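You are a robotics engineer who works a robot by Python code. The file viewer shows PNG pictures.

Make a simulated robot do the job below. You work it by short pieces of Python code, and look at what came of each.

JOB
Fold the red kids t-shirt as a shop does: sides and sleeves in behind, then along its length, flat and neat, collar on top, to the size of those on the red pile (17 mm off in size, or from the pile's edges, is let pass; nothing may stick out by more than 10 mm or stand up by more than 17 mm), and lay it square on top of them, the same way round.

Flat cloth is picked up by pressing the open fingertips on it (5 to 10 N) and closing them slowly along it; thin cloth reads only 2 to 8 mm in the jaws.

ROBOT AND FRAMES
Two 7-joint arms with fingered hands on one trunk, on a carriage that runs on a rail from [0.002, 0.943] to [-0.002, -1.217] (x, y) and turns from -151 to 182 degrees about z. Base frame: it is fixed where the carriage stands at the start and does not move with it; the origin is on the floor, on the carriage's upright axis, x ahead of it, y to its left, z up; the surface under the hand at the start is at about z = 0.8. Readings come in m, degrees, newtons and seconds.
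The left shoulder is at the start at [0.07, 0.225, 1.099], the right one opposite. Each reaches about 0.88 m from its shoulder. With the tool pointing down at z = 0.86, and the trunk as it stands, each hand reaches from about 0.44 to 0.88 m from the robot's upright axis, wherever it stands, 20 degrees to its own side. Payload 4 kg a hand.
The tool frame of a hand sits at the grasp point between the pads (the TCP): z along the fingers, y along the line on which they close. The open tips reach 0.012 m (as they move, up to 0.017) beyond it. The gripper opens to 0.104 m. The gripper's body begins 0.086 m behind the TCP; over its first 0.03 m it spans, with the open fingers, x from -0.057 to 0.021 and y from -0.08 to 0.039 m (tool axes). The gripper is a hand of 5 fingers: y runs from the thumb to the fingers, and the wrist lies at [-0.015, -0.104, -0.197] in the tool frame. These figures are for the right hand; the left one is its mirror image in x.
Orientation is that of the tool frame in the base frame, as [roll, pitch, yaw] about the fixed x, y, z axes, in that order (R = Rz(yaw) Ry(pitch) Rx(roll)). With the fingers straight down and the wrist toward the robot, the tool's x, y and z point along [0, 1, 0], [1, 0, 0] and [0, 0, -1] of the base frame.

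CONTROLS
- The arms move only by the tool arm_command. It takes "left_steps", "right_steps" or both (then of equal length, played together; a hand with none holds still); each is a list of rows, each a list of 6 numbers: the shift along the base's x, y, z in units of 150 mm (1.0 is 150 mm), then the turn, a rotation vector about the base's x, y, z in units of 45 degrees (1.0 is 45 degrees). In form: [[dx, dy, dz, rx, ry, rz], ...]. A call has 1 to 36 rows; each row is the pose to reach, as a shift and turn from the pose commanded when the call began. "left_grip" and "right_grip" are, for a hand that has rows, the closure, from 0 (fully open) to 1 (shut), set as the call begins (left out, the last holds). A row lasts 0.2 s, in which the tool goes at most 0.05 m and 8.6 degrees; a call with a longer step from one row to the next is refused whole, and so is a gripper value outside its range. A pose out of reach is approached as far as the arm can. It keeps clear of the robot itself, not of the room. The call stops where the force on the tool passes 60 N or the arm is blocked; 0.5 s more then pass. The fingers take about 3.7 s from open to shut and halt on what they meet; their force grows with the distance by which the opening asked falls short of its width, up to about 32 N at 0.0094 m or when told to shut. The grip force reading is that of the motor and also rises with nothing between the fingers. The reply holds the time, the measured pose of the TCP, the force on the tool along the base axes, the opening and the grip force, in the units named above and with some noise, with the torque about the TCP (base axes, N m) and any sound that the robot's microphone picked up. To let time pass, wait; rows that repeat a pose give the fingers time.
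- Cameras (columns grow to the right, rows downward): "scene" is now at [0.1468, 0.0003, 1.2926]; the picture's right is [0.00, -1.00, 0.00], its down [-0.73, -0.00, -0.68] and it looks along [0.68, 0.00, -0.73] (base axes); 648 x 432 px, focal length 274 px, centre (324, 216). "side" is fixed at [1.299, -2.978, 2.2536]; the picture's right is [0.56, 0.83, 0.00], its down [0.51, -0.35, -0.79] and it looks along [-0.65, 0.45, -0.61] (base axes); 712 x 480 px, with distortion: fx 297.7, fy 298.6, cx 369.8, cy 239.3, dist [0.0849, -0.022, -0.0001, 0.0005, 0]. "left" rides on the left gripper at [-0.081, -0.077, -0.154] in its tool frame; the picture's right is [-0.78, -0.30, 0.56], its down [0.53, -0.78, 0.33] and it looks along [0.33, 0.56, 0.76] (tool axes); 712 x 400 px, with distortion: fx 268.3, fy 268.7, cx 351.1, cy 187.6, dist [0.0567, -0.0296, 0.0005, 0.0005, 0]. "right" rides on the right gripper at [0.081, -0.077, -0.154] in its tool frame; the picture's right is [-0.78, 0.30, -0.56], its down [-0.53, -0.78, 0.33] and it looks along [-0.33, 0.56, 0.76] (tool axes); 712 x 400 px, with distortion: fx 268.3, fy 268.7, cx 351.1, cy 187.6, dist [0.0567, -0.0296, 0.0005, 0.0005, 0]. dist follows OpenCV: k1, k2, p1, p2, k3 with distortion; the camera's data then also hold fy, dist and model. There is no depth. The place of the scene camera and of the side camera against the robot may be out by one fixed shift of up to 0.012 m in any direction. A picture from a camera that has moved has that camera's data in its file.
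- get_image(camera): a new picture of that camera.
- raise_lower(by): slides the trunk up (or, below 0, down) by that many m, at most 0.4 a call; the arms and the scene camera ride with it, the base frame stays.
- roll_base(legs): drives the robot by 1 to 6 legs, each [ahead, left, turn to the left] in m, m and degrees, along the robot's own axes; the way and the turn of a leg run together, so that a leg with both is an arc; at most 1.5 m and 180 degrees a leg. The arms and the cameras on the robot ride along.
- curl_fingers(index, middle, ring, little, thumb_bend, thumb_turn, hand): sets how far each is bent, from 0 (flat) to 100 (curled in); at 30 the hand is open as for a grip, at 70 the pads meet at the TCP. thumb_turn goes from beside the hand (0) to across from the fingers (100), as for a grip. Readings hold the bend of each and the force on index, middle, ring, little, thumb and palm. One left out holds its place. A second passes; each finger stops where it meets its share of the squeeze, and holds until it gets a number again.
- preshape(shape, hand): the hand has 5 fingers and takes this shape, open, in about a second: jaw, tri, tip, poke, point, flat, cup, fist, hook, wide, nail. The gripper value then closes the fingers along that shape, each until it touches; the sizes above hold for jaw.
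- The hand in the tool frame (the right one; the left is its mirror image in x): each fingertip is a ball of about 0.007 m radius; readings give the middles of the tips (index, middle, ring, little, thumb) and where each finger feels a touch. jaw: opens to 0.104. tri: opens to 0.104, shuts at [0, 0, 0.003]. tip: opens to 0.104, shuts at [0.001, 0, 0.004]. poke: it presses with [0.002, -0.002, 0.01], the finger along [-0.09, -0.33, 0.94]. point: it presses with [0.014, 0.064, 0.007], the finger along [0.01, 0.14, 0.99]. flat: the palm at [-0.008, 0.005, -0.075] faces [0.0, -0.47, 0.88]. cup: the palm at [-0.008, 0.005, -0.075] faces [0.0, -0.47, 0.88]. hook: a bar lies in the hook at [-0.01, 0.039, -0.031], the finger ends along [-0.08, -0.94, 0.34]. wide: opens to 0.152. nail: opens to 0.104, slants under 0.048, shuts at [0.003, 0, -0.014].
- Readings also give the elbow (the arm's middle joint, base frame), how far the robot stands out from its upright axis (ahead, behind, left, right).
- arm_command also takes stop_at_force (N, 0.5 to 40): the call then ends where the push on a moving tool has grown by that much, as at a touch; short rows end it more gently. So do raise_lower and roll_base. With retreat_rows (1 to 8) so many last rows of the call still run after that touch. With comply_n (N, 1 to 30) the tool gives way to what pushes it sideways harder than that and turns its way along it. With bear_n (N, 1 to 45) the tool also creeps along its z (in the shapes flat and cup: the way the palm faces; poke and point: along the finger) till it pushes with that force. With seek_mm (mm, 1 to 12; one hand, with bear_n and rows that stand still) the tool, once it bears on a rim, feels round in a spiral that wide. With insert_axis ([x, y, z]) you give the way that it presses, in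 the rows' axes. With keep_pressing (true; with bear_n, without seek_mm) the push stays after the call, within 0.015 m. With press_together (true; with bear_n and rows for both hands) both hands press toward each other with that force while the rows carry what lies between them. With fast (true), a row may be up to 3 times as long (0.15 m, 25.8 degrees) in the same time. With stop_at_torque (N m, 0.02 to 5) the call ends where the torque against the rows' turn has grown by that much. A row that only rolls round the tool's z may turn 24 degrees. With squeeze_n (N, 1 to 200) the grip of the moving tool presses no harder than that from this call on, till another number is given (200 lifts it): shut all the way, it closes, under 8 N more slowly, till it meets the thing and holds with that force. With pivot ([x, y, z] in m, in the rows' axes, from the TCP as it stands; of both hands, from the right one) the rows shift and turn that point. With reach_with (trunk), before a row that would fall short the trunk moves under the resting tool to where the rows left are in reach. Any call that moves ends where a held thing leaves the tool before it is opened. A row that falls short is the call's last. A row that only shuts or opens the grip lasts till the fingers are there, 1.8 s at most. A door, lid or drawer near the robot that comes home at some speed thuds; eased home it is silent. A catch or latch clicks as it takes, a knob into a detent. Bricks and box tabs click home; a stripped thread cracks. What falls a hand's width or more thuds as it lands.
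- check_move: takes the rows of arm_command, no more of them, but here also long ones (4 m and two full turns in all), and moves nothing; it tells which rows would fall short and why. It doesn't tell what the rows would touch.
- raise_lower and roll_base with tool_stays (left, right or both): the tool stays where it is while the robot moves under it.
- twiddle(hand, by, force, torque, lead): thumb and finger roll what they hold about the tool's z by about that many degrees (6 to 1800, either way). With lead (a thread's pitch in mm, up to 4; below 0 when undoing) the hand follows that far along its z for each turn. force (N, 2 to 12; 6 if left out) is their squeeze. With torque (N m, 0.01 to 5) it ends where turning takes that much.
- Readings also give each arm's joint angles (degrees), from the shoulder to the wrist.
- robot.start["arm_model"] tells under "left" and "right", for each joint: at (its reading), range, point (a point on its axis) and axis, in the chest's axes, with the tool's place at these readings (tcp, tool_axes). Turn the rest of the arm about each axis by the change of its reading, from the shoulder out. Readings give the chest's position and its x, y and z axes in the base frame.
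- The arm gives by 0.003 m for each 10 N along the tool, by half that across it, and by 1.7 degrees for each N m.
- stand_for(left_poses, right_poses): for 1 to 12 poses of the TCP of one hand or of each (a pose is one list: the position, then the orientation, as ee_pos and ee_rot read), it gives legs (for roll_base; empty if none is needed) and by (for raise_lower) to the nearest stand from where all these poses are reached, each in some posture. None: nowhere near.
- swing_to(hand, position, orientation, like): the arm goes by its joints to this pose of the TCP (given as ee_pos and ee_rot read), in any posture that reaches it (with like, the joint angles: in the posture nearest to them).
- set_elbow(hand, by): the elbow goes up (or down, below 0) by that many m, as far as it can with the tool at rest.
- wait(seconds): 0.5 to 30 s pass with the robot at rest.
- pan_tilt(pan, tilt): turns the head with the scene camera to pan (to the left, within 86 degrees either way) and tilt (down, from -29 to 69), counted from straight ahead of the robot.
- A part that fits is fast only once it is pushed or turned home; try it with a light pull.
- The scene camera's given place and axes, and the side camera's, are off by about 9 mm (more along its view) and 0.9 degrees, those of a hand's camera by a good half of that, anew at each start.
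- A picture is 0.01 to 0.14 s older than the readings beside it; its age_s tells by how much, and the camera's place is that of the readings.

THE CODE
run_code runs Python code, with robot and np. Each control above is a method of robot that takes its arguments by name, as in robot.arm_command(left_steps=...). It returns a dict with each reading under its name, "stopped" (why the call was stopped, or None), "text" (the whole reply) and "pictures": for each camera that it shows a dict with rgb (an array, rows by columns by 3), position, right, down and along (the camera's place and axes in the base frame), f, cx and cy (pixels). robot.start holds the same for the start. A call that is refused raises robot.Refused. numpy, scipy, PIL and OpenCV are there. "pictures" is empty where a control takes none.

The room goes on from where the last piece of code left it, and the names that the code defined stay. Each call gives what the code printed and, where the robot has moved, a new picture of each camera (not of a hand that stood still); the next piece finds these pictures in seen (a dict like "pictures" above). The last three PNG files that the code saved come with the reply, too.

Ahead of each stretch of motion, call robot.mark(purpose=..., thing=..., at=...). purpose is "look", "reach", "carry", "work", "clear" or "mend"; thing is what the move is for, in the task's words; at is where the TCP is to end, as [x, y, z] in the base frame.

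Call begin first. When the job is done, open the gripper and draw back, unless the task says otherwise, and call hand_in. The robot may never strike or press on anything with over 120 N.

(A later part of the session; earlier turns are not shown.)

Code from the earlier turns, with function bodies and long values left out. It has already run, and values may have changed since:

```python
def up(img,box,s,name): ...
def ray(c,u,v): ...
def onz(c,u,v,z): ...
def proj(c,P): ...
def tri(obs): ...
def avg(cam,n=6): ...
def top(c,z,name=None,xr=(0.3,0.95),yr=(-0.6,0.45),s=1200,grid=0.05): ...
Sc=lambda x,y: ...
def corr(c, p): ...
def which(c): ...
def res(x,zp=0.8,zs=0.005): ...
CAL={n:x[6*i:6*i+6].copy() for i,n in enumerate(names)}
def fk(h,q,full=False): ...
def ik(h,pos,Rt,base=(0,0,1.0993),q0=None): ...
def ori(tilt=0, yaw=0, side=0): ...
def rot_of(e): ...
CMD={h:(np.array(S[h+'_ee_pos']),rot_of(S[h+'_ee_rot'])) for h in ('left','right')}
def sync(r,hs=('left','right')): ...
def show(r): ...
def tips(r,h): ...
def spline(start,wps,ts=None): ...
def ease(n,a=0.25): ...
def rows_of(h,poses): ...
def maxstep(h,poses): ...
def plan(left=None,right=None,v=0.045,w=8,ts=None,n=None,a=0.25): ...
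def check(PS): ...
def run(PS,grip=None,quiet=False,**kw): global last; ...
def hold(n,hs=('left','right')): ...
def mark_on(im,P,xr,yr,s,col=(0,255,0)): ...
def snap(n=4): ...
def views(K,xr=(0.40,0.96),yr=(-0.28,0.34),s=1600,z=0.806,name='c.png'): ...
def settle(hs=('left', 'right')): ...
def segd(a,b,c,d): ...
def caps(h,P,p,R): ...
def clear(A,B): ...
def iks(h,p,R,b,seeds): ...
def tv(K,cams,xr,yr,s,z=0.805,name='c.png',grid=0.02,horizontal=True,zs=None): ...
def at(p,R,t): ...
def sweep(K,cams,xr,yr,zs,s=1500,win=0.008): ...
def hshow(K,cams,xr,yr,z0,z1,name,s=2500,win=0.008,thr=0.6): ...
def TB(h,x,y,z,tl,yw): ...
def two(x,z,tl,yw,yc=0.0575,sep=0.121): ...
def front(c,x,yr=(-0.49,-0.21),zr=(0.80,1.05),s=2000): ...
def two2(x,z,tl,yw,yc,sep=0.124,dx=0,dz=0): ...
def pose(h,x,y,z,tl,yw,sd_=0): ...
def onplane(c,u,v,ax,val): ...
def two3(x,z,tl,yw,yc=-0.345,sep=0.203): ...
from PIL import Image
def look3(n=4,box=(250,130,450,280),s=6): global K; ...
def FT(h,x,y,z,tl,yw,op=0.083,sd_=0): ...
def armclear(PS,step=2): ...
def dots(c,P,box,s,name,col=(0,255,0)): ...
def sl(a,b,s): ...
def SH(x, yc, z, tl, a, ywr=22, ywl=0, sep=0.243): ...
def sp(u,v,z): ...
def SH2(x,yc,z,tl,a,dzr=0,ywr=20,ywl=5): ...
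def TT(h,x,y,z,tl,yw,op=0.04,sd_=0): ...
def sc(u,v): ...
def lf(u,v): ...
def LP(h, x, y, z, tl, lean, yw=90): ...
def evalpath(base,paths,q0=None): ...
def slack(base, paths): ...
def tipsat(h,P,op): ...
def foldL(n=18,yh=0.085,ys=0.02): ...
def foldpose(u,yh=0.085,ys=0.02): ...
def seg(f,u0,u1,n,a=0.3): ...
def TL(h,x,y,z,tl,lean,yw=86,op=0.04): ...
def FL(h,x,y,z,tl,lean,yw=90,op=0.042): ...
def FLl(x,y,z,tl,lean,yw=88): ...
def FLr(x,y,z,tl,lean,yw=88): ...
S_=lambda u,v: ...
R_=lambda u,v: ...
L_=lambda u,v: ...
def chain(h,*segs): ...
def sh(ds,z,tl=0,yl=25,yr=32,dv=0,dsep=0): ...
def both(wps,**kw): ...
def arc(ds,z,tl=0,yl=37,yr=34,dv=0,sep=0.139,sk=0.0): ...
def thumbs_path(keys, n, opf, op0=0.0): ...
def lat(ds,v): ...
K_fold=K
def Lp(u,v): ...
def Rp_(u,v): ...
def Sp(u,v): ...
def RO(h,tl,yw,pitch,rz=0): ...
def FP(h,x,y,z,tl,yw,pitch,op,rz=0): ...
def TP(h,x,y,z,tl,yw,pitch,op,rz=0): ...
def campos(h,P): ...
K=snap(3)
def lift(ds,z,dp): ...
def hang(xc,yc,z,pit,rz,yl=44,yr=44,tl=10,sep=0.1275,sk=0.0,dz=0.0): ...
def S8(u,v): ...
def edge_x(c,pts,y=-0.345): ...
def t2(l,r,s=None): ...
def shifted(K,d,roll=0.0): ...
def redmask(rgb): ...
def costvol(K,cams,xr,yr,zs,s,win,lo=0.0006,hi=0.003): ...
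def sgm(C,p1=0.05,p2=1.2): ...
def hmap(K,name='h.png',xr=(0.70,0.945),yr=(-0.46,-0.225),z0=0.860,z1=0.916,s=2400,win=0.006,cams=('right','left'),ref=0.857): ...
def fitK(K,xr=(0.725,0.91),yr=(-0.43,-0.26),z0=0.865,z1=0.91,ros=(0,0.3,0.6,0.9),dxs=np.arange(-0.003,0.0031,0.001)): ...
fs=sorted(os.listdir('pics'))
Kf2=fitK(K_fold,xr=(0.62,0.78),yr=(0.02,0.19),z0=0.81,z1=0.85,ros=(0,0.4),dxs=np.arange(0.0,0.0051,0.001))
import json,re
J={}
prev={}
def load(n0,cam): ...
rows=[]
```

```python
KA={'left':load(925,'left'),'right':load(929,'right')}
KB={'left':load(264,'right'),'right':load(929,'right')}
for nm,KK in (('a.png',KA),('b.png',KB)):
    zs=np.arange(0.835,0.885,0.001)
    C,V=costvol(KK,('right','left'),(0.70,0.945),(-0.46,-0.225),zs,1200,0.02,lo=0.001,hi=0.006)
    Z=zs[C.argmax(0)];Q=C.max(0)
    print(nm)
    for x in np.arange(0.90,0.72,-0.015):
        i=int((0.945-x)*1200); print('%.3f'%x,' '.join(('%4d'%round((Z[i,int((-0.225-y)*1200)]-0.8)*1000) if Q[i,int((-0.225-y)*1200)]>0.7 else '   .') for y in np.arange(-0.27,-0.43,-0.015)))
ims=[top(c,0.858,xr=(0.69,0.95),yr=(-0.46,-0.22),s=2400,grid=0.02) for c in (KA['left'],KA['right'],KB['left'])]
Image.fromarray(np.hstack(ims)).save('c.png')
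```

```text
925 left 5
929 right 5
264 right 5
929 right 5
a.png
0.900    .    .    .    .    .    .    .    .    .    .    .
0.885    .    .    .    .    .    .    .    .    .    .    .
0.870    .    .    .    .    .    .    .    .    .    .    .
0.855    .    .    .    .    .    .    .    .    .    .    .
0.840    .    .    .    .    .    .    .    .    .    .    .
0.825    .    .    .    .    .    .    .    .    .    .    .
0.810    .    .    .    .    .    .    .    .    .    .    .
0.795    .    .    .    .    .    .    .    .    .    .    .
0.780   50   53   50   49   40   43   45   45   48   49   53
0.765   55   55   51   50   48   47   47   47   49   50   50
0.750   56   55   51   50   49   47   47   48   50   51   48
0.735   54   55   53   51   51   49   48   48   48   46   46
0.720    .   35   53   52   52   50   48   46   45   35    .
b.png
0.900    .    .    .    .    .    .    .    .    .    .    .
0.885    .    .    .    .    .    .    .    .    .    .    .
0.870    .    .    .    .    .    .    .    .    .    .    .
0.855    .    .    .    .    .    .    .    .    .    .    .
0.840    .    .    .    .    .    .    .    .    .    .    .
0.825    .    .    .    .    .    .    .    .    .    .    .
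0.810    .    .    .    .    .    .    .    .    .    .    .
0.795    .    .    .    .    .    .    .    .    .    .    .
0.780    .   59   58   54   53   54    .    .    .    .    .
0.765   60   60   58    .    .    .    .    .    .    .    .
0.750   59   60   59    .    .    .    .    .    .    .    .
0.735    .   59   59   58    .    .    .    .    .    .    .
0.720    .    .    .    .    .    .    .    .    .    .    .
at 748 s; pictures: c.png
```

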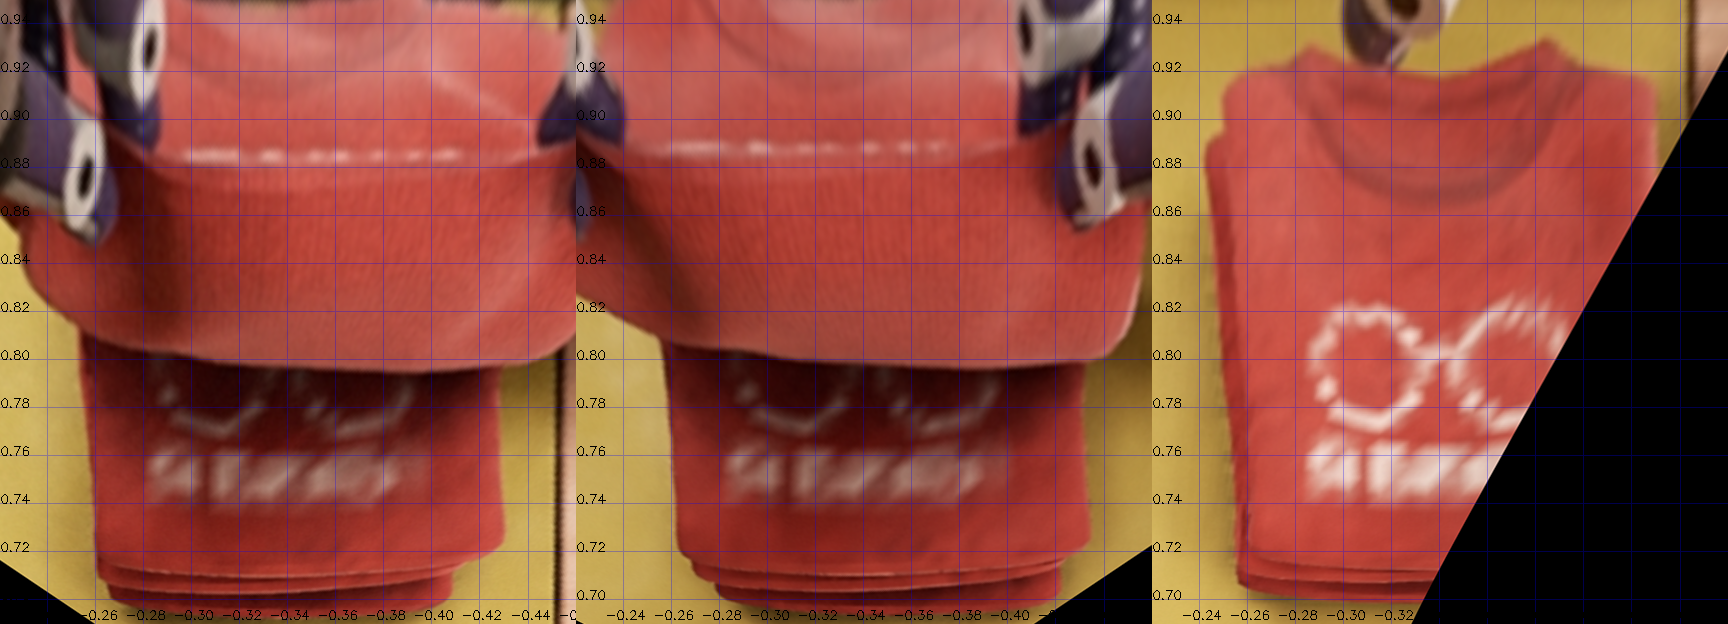

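```python
LOOK={h:CMD[h] for h in CMD}
def PALM(h,x,y,z,tilt=28,yaw=0,side=0):
    m=1 if h=='right' else -1
    return at((x,y,z),ori(tilt,yaw,side),(-0.008*m,0.005,-0.075))
for yw in (0,-8,-15):
    W=[PALM('left',0.765,-0.275,0.945,26,yw),PALM('left',0.765,-0.278,0.868,26,yw)]
    PS=plan(left=W,v=0.03,w=6); print(yw,campos('left',W[-1]).round(3),W[-1][0].round(3)); check(PS)
```

```text
0 [ 0.657 -0.367  0.903] [ 0.793 -0.286  0.798]
13 rows: every row is in reach
left fingertips at the last pose, as now bent (base frame): [[0.821, -0.291, 0.807], [0.822, -0.274, 0.808], [0.819, -0.258, 0.811], [0.817, -0.243, 0.823], [0.768, -0.285, 0.782]]
-8 [ 0.645 -0.351  0.903] [ 0.792 -0.29   0.798]
11 rows: every row is in reach
left fingertips at the last pose, as now bent (base frame): [[0.819, -0.299, 0.807], [0.822, -0.282, 0.808], [0.821, -0.266, 0.811], [0.821, -0.251, 0.823], [0.767, -0.286, 0.782]]
-15 [ 0.637 -0.336  0.903] [ 0.79  -0.293  0.798]
8 rows: every row is in reach
left fingertips at the last pose, as now bent (base frame): [[0.816, -0.306, 0.807], [0.821, -0.289, 0.808], [0.822, -0.273, 0.811], [0.824, -0.258, 0.823], [0.766, -0.286, 0.782]]
at 748 s; pictures: scene, side
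```

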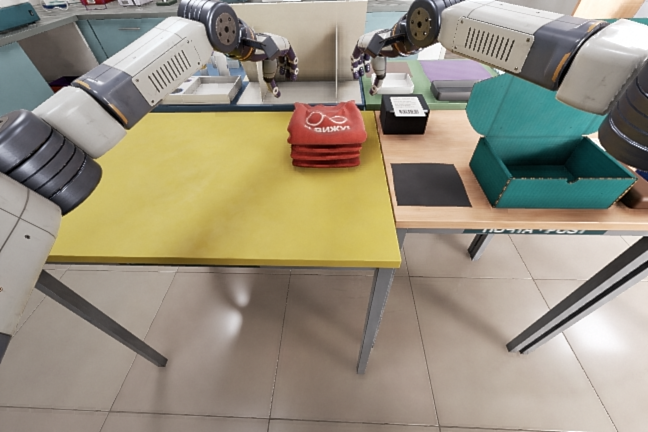

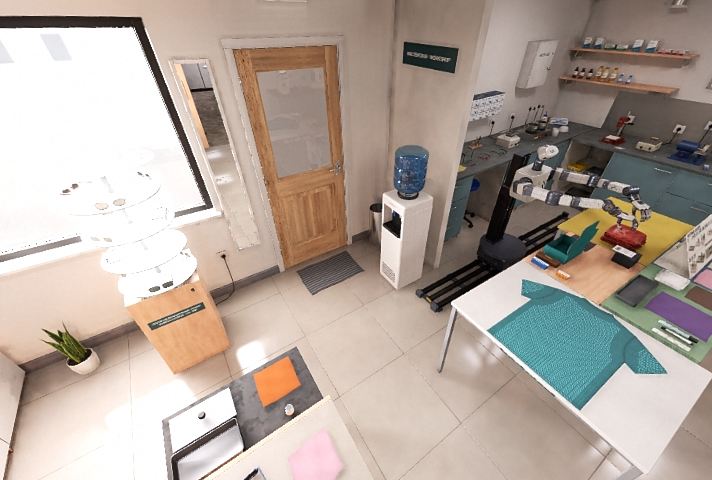

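```python
robot.mark(purpose="work",thing="smooth the folded red t-shirt's left side flat",at=[0.792,-0.29,0.80])
r=robot.preshape(shape='flat',hand='left'); last=r; show(r)
print(np.array(r['left_fingertips']))
T=np.array(r['left_fingertips']); n_=np.array([0,-0.47,0.88]); f_=np.array([0,0.88,0.47])
print('below palm',((T-[0.008,0.005,-0.075])@n_).round(4),'ahead',((T-[0.008,0.005,-0.075])@f_).round(4))
```

```text
t 748.5 stopped None base [0.0003, -0.3698, 2.1] chest z 1.033
left [0.8119, -0.2433, 0.9718] [158.8, -6.9, 61.0] F [0.2, 0.0, 0.2] w 0.096 gf 0.0 ff [0.1, 0.0, 0.1, 0.0, 0.0, 0.0] q [91, 21, -73, 53, 75, -46, -2]
right [0.8176, -0.434, 0.9721] [158.5, 6.9, 123.3] F [0.9, -0.8, 0.1] w 0.0459 gf 0.1 ff [0.0, 0.0, 0.0, 0.0, 0.0, 0.1] q [102, 21, -100, 53, 96, -34, 0]
[[-0.0123  0.0956 -0.0236]
 [ 0.0107  0.0992 -0.0118]
 [ 0.032   0.0922 -0.0184]
 [ 0.054   0.0723 -0.0308]
 [-0.0471  0.0525 -0.0464]]
below palm [0.0027 0.0113 0.0088 0.0073 0.0028] ahead [0.1039 0.1126 0.1033 0.08   0.0552]
at 749 s; pictures: scene, left, side
```

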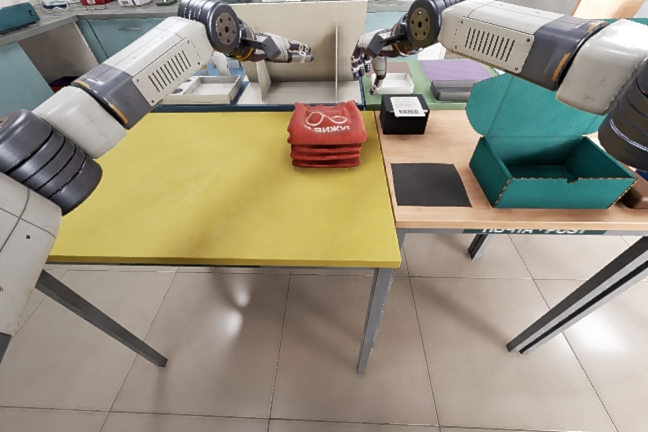

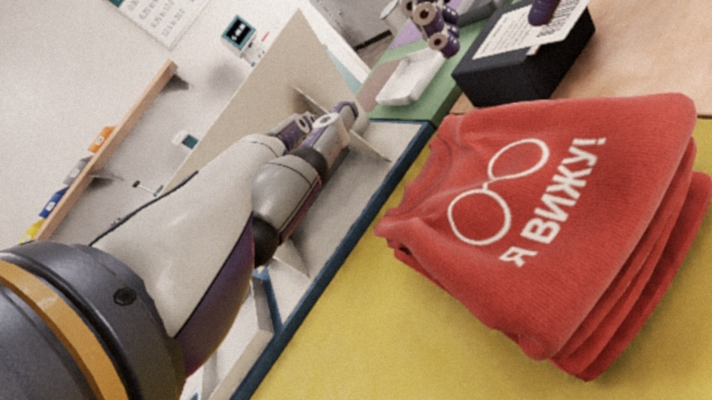

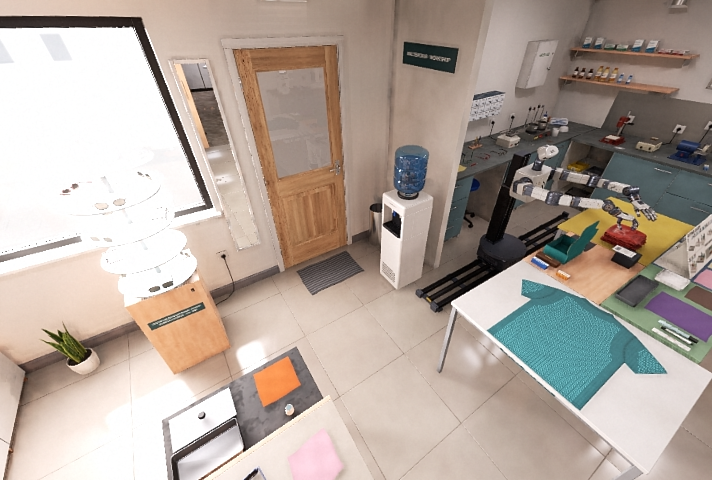

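```python
W=[PALM('left',0.772,-0.262,0.99,29,-14),PALM('left',0.765,-0.277,0.935,32,-3)]
PS=plan(left=W,v=0.03,w=6); print(armclear(PS))
for P in PS['left']: print((P[1].apply(T)+P[0]).round(3)[[1,4]].tolist(),campos('left',P).round(3))
if min(armclear(PS))>0.0:
    r=run(PS,quiet=True)
    PS=plan(left=[PALM('left',0.765,-0.276,0.862,32,-3)],v=0.006,a=0)
    r=run(PS,stop_at_force=4)
    print(tips(r,'left').round(4), r['left_fingertips'], rot_of(r['left_ee_rot']).apply([0.008,0.005,-0.075])+r['left_ee_pos'])
    look3(4,(260,80,400,185),8)
```

```text
[np.float64(0.105), np.float64(0.079), np.float64(0.069), np.float64(0.086), np.float64(0.086)]
[[0.89, -0.284, 1.018], [0.813, -0.31, 1.026]] [ 0.652 -0.27   1.073]
[[0.887, -0.287, 1.01], [0.812, -0.317, 1.019]] [ 0.648 -0.286  1.06 ]
[[0.884, -0.287, 0.998], [0.811, -0.323, 1.006]] [ 0.645 -0.302  1.042]
[[0.883, -0.287, 0.983], [0.812, -0.328, 0.991]] [ 0.644 -0.319  1.023]
[[0.881, -0.285, 0.964], [0.814, -0.332, 0.971]] [ 0.645 -0.337  0.999]
[[0.879, -0.282, 0.942], [0.816, -0.335, 0.947]] [ 0.647 -0.353  0.971]
[[0.878, -0.28, 0.931], [0.817, -0.335, 0.936]] [ 0.649 -0.36   0.959]
t 753.4 stopped stopped in row 12 (left hand): the force on the tool changed by as much as was asked; the commanded pose now lies on the row's line, as far along as the tool got base [0.0003, -0.3698, 2.1] chest z 1.0312
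left [0.7994, -0.2861, 0.8175] [148.0, 0.2, 86.9] F [0.6, -0.4, 2.9] w 0.0 gf 0.1 ff [0.0, 0.0, 0.0, 0.0, 0.1, 0.1] q [72, 19, -78, 69, 12, -47, 70]
right [0.8174, -0.4341, 0.9719] [158.5, 6.9, 123.3] F [0.8, -0.9, -0.1] w 0.0459 gf 0.1 ff [0.0, 0.0, 0.0, 0.0, 0.0, 0.0] q [103, 21, -102, 53, 98, -33, 0]
  > left joints allow a turn about the tool's z of: [40.0, -80.0]
  > stopped in row 12 (left hand): the force on the tool changed by as much as was asked; the commanded pose now lies on the row's line, as far along as the tool got
[[ 0.8679 -0.302   0.8901]
 [ 0.8796 -0.2792  0.8894]
 [ 0.8712 -0.2571  0.89  ]
 [ 0.8479 -0.2336  0.8884]
 [ 0.8209 -0.3271  0.8887]] [[-0.0124, 0.0972, -0.0248], [0.011, 0.1057, -0.0188], [0.0326, 0.0979, -0.0244], [0.0548, 0.0763, -0.0361], [-0.04, 0.0577, -0.0477]] [ 0.76439338 -0.27596083  0.88372487]
at 753 s; pictures: scene, left, side, a.png, l.png, r.png
```

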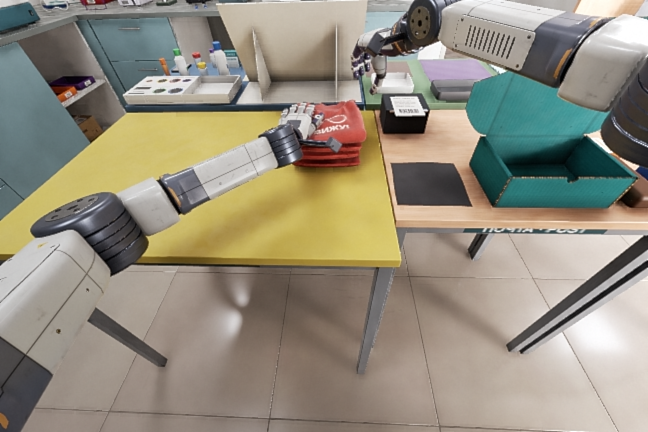

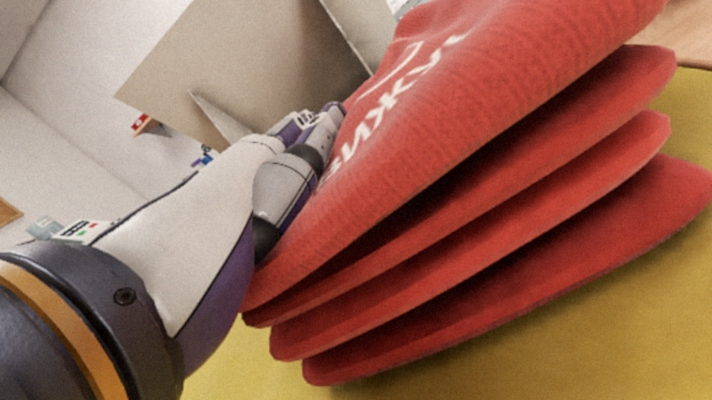

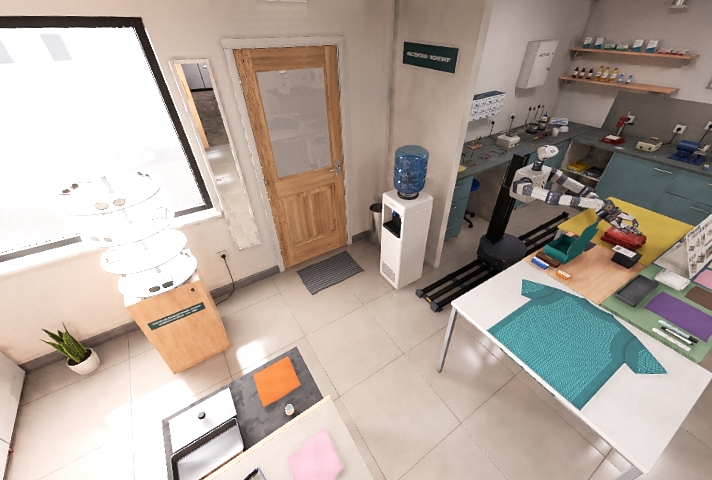

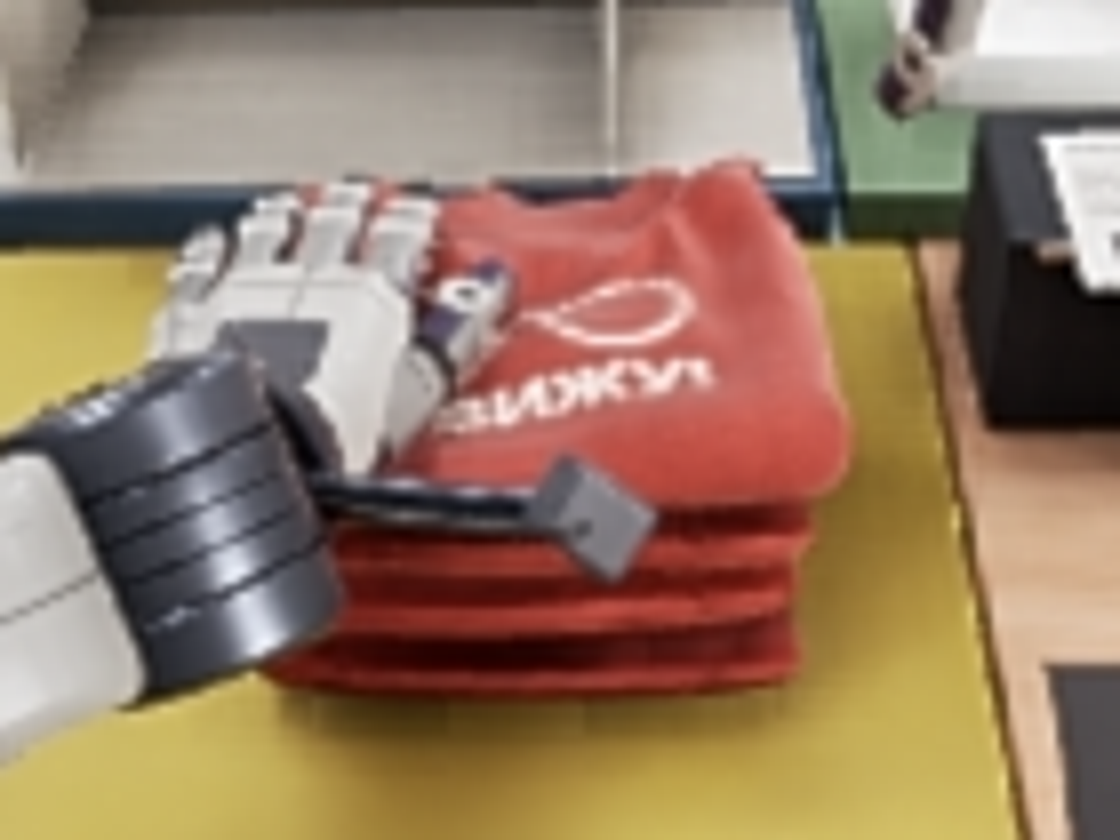

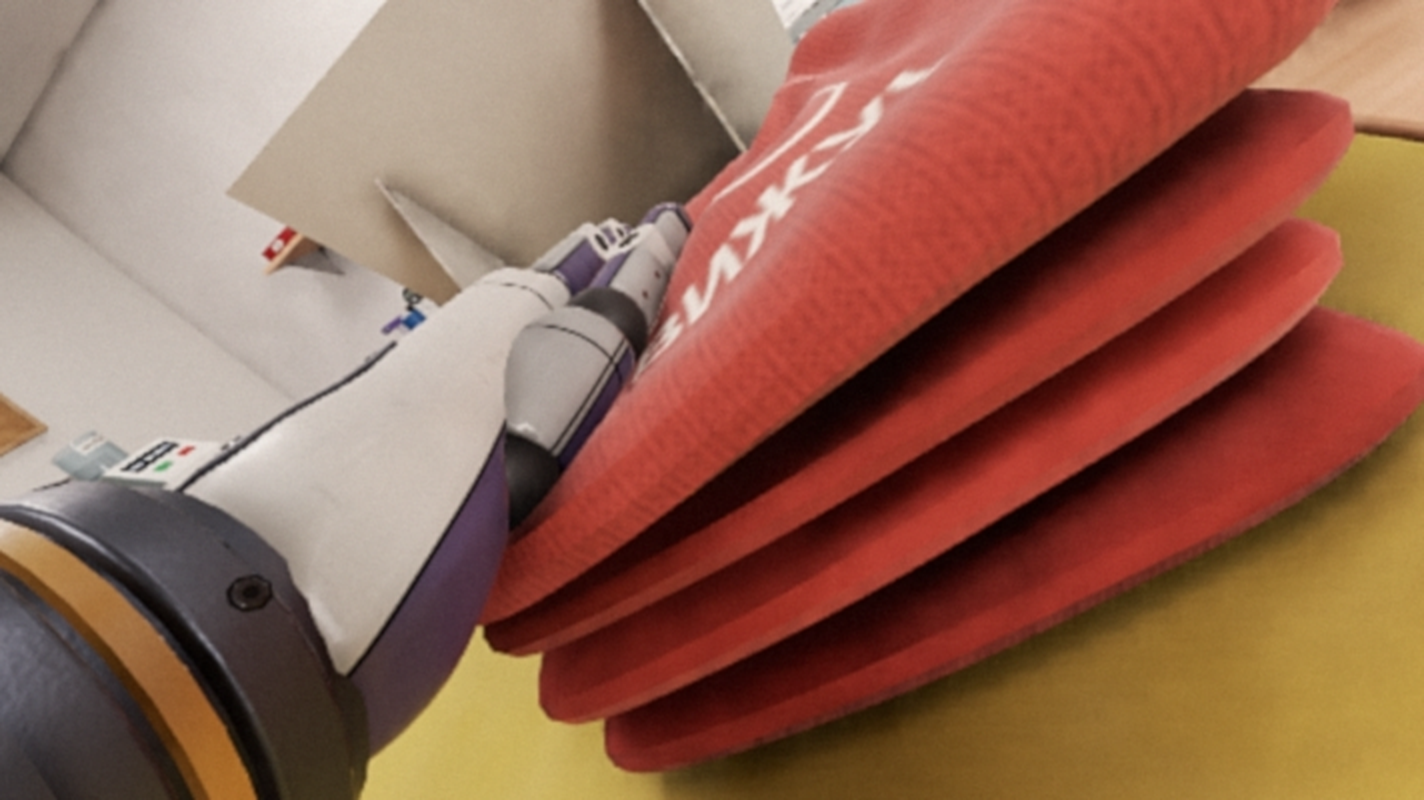

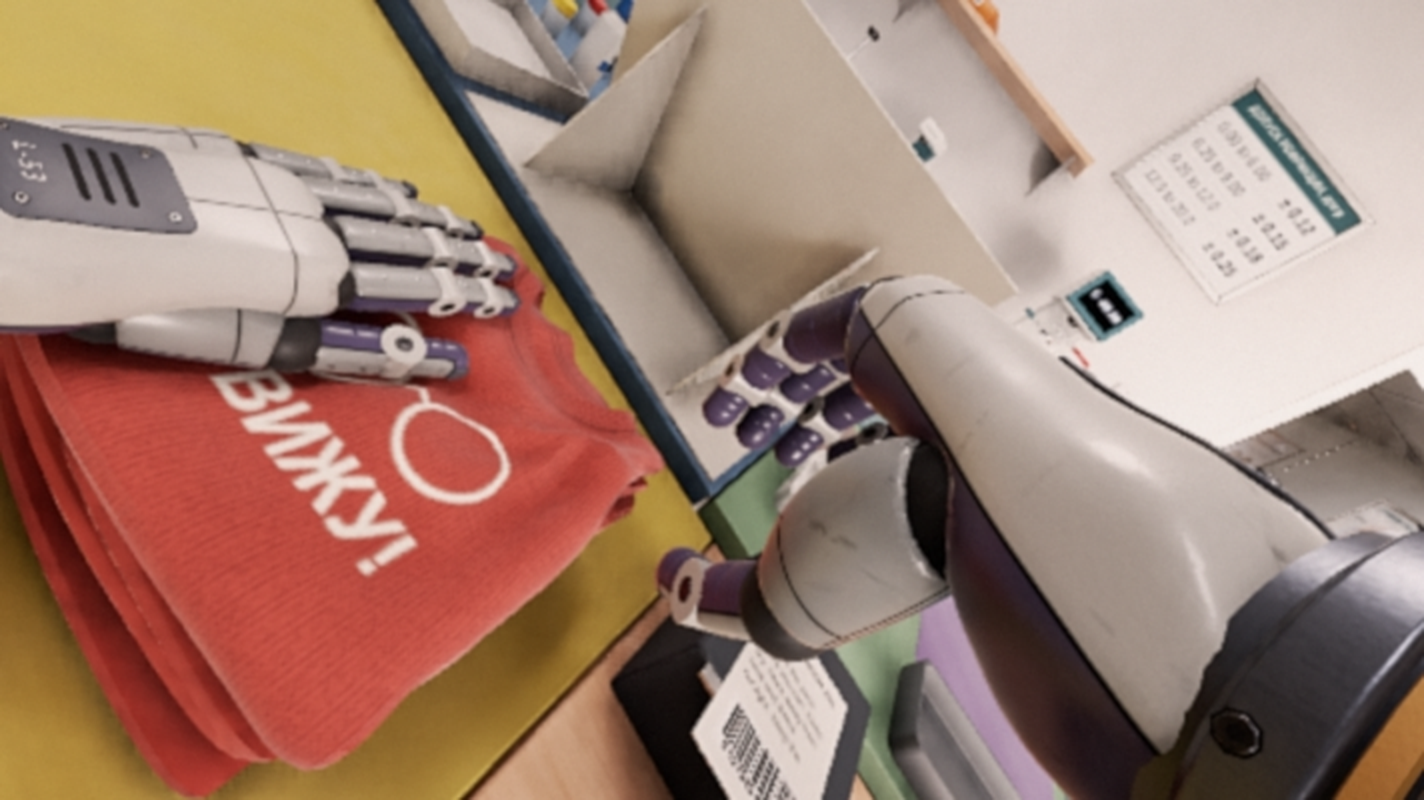

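```python
T=np.array(last['left_fingertips'])
PS=plan(left=[PALM('left',0.7655,-0.276,0.8795,27.5,-3)],n=5,a=0)
r=run(PS,stop_at_force=5)
print(tips(r,'left').round(4), rot_of(r['left_ee_rot']).apply([0.008,0.005,-0.075])+r['left_ee_pos'])
look3(4,(260,80,400,185),8)
```

```text
t 755.0 stopped None base [0.0003, -0.3698, 2.1] chest z 1.0313
left [0.7953, -0.2857, 0.8136] [152.2, 0.1, 87.2] F [-0.1, 0.0, 5.7] w 0.0 gf 0.1 ff [0.0, 0.0, 0.0, 0.0, 0.0, 0.0] q [74, 18, -78, 68, 18, -49, 65]
right [0.8168, -0.4341, 0.9726] [158.5, 6.9, 123.3] F [0.6, -0.8, 0.0] w 0.0459 gf 0.1 ff [0.1, 0.0, 0.1, 0.0, 0.0, 0.0] q [103, 21, -102, 53, 98, -33, 0]
  > left joints allow a turn about the tool's z of: [30.0, -80.0]
[[ 0.869  -0.3016  0.8809]
 [ 0.8799 -0.279   0.8806]
 [ 0.872  -0.2567  0.8808]
 [ 0.8486 -0.2333  0.881 ]
 [ 0.8221 -0.3269  0.8828]] [ 0.76517704 -0.27609719  0.88226144]
at 755 s; pictures: scene, left, side, a.png, l.png, r.png
```

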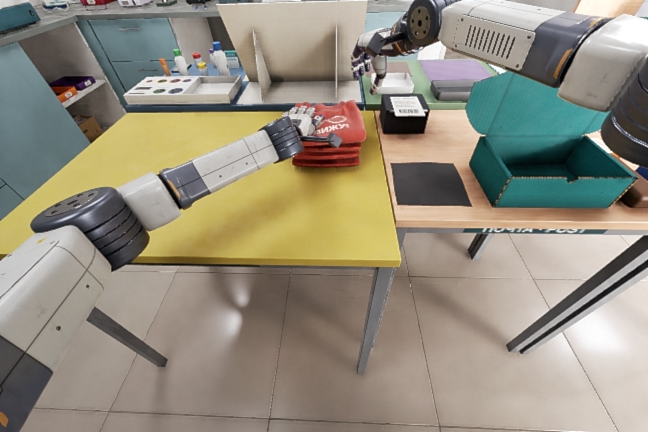

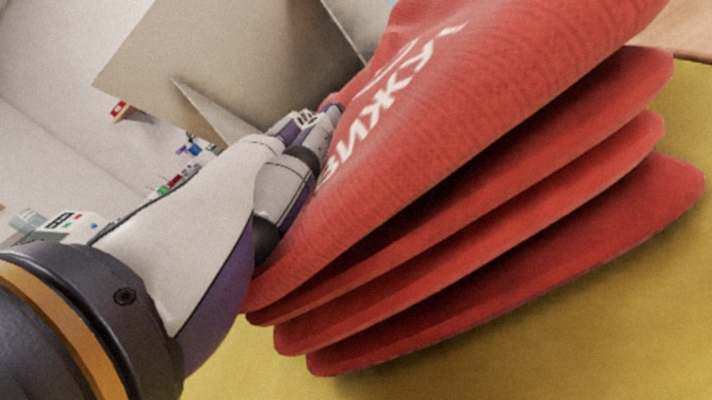

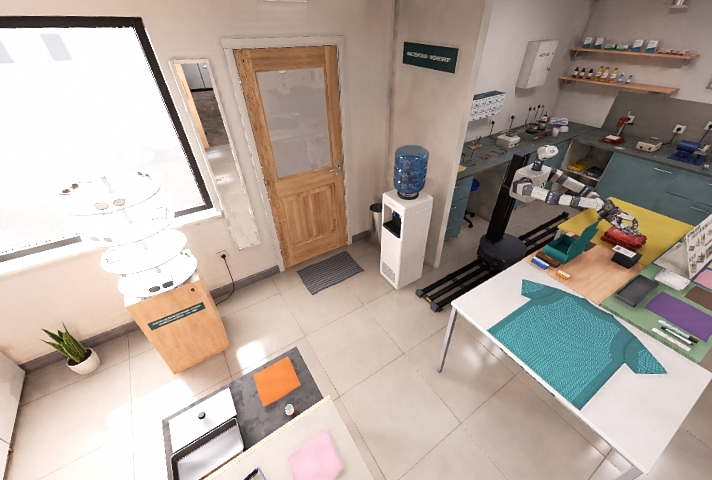

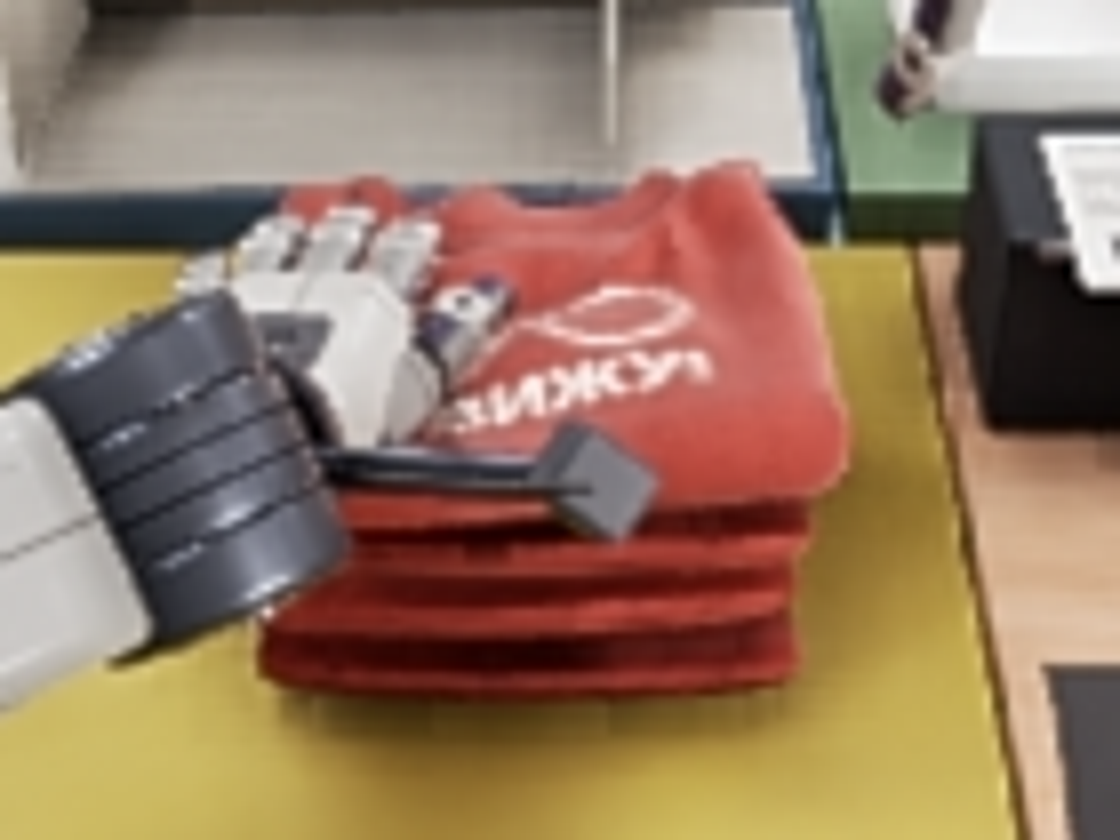

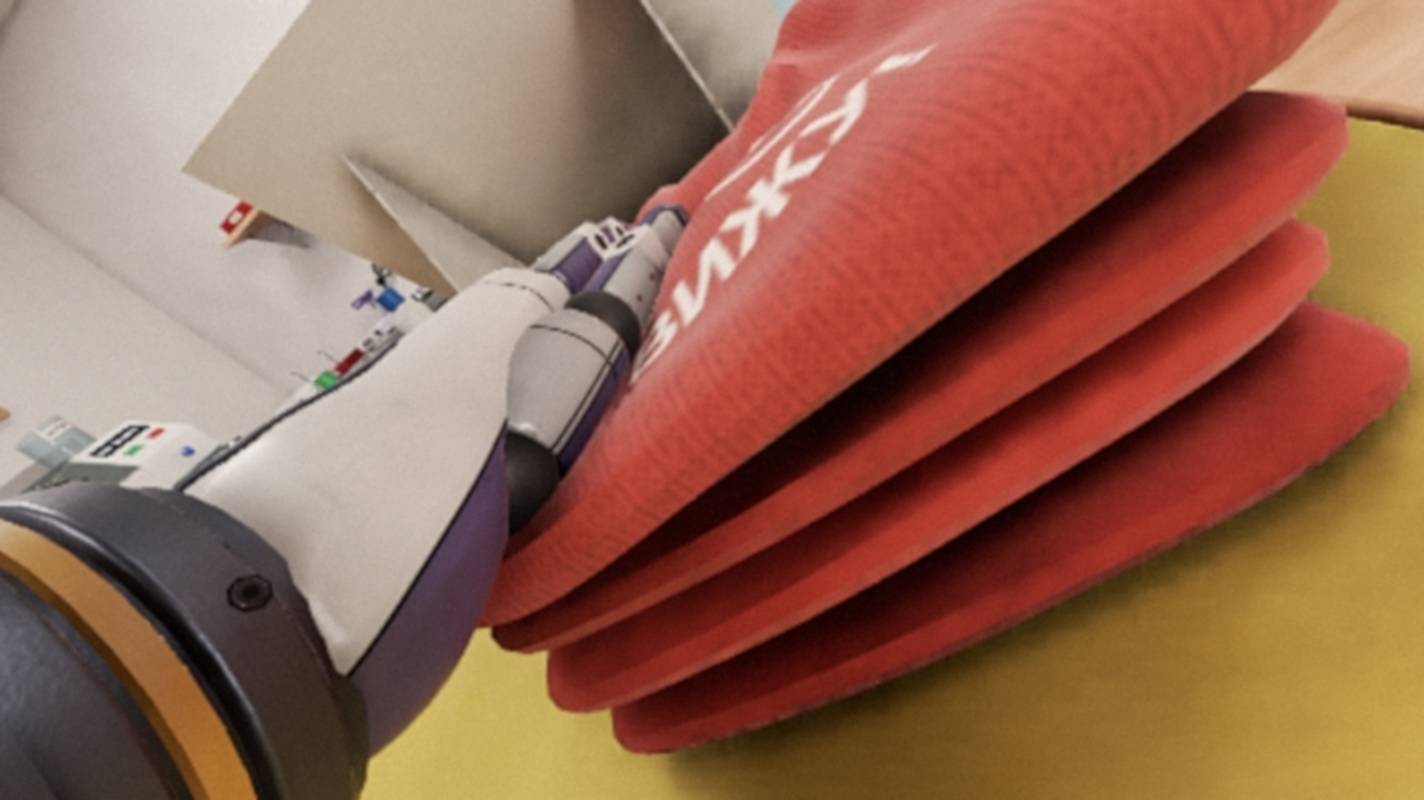

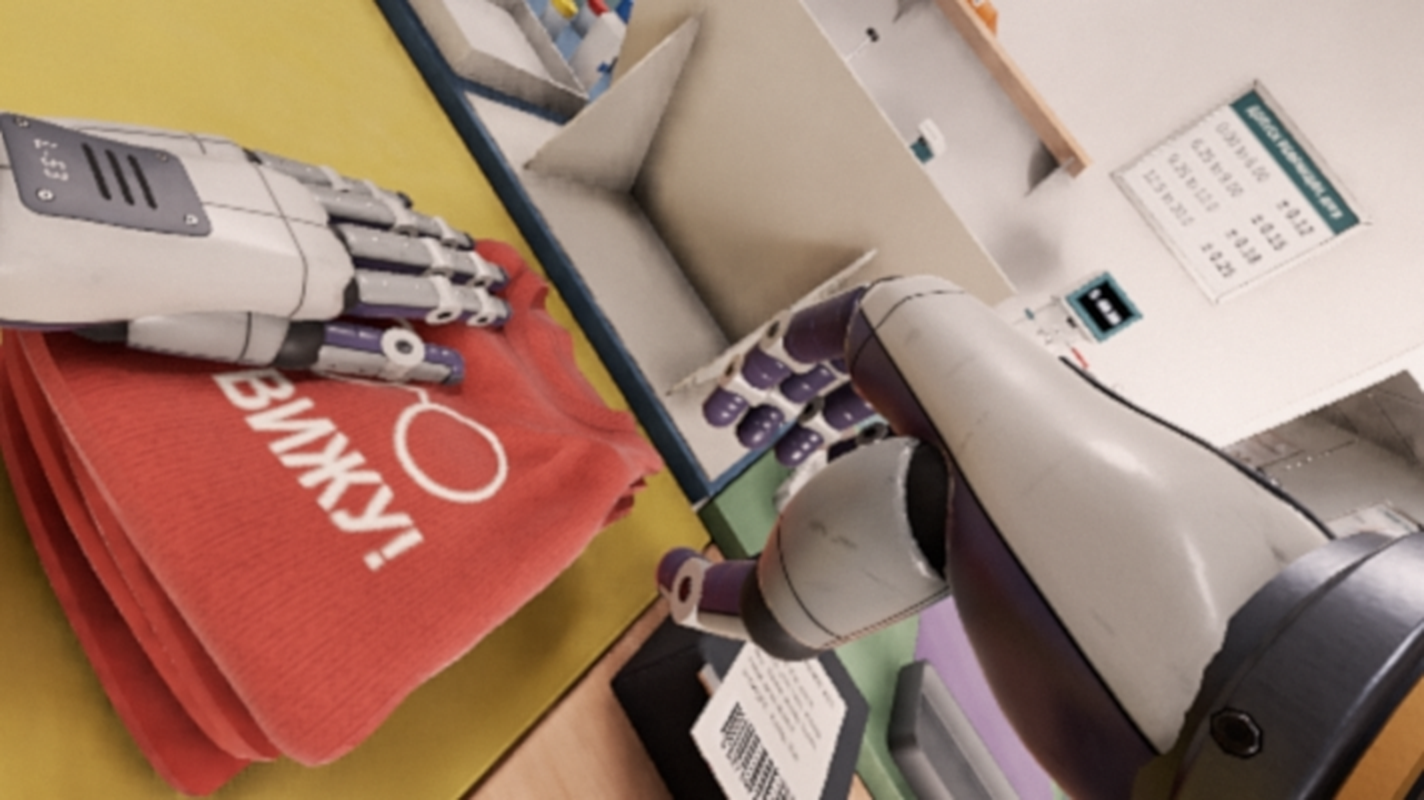

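```python
robot.mark(purpose="look",thing="how flat the red t-shirt stays on the pile",at=[0.812,-0.244,0.972])
W=[PALM('left',0.7655,-0.276,0.915,27.5,-3),PALM('left',0.770,-0.268,0.965,27,-10),LOOK['left']]
PS=plan(left=W,v=0.025,w=6)
r=run(PS)
look3(6,(260,80,400,185),8)
K2=shifted(K,(0,0,0),0.6); Kp2=K2
Z,Q=hmap(K2)
```

```text
t 757.9 stopped None base [0.0003, -0.3698, 2.1] chest z 1.0308
left [0.8122, -0.244, 0.9703] [158.7, -7.1, 60.6] F [0.4, -0.1, 0.0] w 0.0 gf 0.1 ff [0.0, 0.0, 0.1, 0.0, 0.1, 0.0] q [91, 21, -73, 53, 75, -46, -3]
right [0.8177, -0.4338, 0.9719] [158.5, 6.9, 123.3] F [0.5, -0.8, 0.0] w 0.0459 gf 0.0 ff [0.0, 0.0, 0.1, 0.0, 0.0, 0.0] q [103, 21, -102, 53, 98, -34, 0]
  > left joints allow a turn about the tool's z of: [30.0, -90.0]
at 758 s; pictures: scene, left, side, l.png, r.png, h.png
```

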